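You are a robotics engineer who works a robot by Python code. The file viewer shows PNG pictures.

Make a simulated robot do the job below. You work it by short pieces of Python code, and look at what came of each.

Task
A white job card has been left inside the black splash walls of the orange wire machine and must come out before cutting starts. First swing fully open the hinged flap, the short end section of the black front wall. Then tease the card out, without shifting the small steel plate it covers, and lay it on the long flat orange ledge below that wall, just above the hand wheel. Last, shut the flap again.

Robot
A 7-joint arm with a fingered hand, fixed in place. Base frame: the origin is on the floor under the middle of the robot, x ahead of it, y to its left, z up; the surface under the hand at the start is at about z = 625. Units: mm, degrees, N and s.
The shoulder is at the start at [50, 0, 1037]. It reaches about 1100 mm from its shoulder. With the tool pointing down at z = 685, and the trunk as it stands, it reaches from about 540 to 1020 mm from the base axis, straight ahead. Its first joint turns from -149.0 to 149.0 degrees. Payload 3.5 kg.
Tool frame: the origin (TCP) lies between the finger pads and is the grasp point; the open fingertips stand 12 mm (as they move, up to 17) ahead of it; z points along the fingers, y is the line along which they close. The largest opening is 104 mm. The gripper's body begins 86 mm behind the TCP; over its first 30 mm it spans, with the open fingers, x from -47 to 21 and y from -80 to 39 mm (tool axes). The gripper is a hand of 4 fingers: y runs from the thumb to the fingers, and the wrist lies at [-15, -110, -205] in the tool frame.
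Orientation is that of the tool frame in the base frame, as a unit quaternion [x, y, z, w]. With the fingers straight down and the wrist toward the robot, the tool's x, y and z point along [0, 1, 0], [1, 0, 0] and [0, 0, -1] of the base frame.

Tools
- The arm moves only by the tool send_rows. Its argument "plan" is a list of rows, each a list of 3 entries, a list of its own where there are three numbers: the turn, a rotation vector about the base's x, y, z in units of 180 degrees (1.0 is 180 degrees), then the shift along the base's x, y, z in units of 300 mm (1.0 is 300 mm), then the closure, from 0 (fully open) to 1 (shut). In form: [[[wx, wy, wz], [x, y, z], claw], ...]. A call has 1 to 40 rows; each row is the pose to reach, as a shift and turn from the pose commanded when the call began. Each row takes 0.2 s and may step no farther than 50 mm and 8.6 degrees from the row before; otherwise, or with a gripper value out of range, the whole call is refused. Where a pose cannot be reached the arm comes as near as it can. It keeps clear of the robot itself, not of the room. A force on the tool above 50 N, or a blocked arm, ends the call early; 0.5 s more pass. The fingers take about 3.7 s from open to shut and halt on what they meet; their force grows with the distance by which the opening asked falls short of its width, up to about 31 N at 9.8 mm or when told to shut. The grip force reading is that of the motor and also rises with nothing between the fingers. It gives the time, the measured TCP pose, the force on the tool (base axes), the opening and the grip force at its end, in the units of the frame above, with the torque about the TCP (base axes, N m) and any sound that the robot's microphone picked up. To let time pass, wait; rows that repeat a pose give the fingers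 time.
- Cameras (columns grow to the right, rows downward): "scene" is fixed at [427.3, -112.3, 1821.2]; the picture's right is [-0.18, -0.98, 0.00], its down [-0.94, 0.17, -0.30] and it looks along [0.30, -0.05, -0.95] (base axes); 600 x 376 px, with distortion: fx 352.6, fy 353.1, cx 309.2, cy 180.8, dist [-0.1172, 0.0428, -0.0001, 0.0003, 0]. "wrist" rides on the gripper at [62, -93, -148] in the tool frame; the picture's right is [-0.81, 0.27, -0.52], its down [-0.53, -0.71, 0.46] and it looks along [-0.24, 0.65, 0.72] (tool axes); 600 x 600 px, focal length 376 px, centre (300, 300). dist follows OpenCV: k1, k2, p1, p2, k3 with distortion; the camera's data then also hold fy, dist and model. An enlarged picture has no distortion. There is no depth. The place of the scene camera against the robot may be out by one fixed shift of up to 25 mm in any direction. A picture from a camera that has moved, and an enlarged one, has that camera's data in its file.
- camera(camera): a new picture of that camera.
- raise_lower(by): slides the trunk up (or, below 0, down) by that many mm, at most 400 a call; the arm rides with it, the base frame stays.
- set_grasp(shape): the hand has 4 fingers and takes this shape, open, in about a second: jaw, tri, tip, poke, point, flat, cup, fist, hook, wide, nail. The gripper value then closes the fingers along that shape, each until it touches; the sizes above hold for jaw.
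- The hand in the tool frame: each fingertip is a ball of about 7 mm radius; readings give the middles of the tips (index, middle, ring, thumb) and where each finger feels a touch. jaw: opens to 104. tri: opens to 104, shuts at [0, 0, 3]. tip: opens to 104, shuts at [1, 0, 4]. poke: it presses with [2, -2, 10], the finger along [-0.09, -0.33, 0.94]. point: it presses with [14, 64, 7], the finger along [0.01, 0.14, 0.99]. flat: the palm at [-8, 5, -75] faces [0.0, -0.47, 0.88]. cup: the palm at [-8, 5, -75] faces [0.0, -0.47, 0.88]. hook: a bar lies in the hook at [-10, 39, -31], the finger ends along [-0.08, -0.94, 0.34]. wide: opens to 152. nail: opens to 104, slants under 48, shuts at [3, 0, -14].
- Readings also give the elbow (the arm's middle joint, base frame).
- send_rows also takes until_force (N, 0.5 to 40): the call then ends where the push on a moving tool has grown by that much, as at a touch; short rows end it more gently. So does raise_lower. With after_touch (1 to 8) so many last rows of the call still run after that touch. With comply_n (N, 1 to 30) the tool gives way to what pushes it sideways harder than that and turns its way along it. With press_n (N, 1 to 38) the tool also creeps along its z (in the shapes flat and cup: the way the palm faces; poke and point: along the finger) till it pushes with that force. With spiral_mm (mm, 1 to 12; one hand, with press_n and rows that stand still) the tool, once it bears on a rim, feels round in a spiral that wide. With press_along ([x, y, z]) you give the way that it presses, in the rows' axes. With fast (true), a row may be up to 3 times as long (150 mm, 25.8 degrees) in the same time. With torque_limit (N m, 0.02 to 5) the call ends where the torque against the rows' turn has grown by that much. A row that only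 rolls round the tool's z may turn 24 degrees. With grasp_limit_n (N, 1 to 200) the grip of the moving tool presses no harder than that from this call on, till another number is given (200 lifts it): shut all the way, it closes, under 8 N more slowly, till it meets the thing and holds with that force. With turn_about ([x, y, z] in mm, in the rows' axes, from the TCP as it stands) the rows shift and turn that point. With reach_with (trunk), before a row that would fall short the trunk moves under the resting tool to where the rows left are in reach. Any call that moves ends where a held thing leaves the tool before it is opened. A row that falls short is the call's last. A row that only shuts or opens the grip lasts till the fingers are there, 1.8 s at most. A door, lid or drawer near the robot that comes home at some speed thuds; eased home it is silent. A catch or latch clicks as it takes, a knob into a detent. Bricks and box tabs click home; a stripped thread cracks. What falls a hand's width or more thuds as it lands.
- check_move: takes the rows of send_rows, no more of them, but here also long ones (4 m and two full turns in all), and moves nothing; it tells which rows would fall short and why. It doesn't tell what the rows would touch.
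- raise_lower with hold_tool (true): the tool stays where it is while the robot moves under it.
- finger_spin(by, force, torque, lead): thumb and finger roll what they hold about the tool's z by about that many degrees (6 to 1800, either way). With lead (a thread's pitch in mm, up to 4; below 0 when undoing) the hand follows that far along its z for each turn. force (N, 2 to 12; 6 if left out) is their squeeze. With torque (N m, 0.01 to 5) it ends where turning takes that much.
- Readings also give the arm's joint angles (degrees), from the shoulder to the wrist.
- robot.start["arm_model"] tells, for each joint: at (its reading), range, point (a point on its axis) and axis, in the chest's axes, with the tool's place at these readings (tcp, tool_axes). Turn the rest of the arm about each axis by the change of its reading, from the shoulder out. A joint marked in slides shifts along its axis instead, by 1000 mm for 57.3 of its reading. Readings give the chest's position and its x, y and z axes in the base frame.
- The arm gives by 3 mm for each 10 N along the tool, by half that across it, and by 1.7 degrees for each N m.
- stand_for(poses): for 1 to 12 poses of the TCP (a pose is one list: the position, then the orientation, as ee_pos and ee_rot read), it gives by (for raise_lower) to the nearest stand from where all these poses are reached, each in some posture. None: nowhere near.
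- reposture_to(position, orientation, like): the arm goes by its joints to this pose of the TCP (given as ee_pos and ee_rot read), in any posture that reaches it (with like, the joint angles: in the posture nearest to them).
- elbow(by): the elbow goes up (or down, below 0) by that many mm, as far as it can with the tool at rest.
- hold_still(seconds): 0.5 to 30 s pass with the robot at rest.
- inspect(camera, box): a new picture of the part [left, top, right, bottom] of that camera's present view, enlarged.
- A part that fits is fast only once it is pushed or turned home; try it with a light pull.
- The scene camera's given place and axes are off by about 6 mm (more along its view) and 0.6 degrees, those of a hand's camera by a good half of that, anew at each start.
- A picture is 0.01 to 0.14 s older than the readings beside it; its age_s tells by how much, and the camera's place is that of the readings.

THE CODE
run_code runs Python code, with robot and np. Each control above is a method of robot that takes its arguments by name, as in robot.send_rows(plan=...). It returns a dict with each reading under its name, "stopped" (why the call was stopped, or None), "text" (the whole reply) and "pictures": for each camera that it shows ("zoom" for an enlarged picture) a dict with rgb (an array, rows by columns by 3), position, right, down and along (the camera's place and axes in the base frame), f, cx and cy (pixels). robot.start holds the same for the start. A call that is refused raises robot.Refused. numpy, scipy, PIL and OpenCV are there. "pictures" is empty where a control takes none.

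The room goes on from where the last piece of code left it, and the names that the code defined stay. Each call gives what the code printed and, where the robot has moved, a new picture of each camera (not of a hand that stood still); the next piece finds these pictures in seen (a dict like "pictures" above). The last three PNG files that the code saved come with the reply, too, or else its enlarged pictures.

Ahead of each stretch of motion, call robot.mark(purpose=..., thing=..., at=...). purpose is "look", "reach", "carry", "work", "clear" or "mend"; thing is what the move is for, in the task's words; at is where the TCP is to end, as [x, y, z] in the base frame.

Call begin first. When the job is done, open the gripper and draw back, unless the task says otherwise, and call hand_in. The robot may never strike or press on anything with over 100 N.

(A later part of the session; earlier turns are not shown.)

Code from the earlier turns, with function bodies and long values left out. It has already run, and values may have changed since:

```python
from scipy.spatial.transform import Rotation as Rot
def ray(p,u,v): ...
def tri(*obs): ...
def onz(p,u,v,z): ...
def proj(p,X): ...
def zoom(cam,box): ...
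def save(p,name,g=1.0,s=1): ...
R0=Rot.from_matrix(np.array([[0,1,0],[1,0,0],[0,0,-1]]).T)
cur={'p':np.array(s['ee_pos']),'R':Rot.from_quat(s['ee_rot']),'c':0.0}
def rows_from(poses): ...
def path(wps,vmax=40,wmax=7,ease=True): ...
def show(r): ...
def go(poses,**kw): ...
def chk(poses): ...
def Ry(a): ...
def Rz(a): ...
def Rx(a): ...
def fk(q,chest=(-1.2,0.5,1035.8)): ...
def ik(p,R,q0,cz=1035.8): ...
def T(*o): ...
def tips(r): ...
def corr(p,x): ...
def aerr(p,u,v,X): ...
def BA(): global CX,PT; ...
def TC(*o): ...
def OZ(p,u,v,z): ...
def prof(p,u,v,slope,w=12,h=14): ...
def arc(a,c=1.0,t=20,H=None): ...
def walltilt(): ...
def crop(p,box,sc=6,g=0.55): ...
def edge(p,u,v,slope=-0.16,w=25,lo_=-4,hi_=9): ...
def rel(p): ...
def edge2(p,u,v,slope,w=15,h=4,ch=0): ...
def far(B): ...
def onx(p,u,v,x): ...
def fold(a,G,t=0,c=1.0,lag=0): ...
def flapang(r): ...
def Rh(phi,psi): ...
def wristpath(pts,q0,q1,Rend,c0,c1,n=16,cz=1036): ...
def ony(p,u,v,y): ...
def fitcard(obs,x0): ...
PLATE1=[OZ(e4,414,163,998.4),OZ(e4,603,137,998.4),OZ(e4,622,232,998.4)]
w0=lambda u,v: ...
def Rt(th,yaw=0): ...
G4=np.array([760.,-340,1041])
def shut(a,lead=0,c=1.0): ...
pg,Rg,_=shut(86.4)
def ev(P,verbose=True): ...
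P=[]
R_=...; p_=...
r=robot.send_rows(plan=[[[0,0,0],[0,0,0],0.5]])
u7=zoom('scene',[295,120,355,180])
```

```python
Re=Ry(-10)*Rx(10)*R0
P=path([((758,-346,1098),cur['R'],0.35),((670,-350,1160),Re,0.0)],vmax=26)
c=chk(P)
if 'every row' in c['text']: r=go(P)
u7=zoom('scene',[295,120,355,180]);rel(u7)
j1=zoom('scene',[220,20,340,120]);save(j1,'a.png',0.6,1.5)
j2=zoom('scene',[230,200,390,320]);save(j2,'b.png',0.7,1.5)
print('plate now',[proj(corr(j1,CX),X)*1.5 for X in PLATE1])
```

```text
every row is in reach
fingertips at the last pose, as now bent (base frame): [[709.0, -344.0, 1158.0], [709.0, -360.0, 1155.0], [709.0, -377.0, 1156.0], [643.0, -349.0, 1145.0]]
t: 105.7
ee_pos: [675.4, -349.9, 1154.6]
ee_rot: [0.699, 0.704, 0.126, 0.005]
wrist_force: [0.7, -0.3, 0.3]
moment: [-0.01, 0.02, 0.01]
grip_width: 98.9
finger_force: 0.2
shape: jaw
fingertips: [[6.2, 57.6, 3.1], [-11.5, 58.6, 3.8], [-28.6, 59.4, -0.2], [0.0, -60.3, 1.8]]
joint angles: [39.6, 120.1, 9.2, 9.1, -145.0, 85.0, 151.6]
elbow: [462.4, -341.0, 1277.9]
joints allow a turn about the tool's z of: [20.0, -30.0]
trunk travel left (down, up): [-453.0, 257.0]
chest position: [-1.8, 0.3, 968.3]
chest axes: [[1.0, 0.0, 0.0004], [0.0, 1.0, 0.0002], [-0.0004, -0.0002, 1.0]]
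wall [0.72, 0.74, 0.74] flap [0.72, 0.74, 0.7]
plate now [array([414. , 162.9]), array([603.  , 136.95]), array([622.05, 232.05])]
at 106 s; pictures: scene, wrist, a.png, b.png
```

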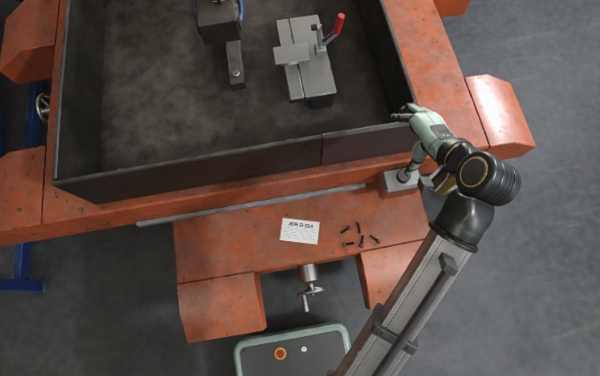

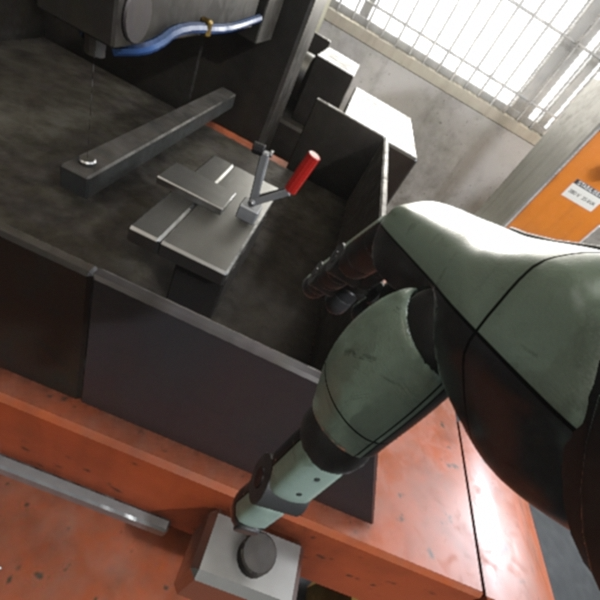

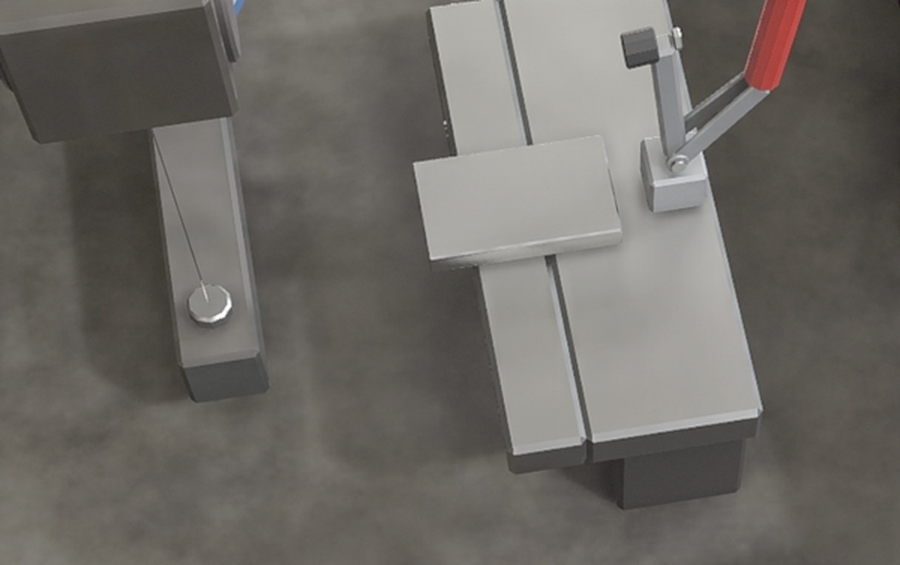

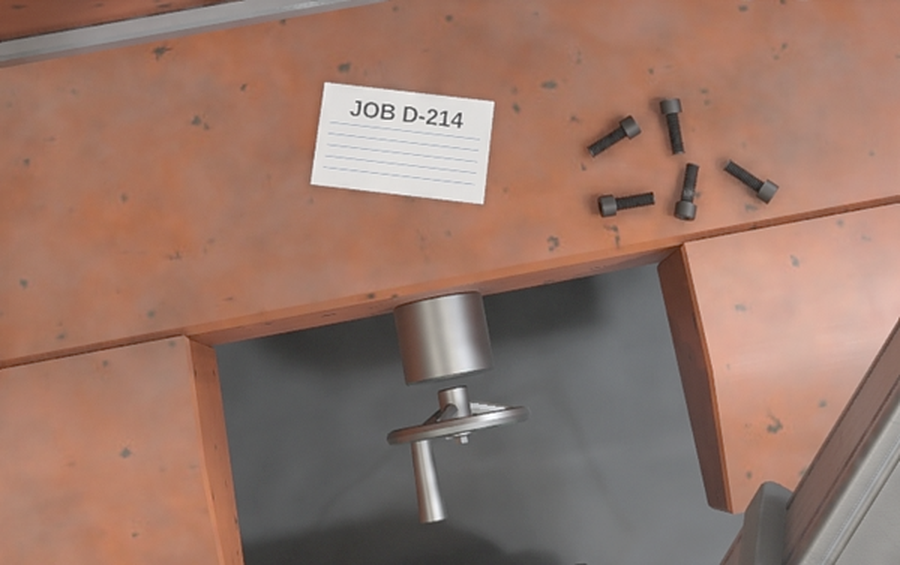

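Request:
hand_in()

```text
Handed in.
```

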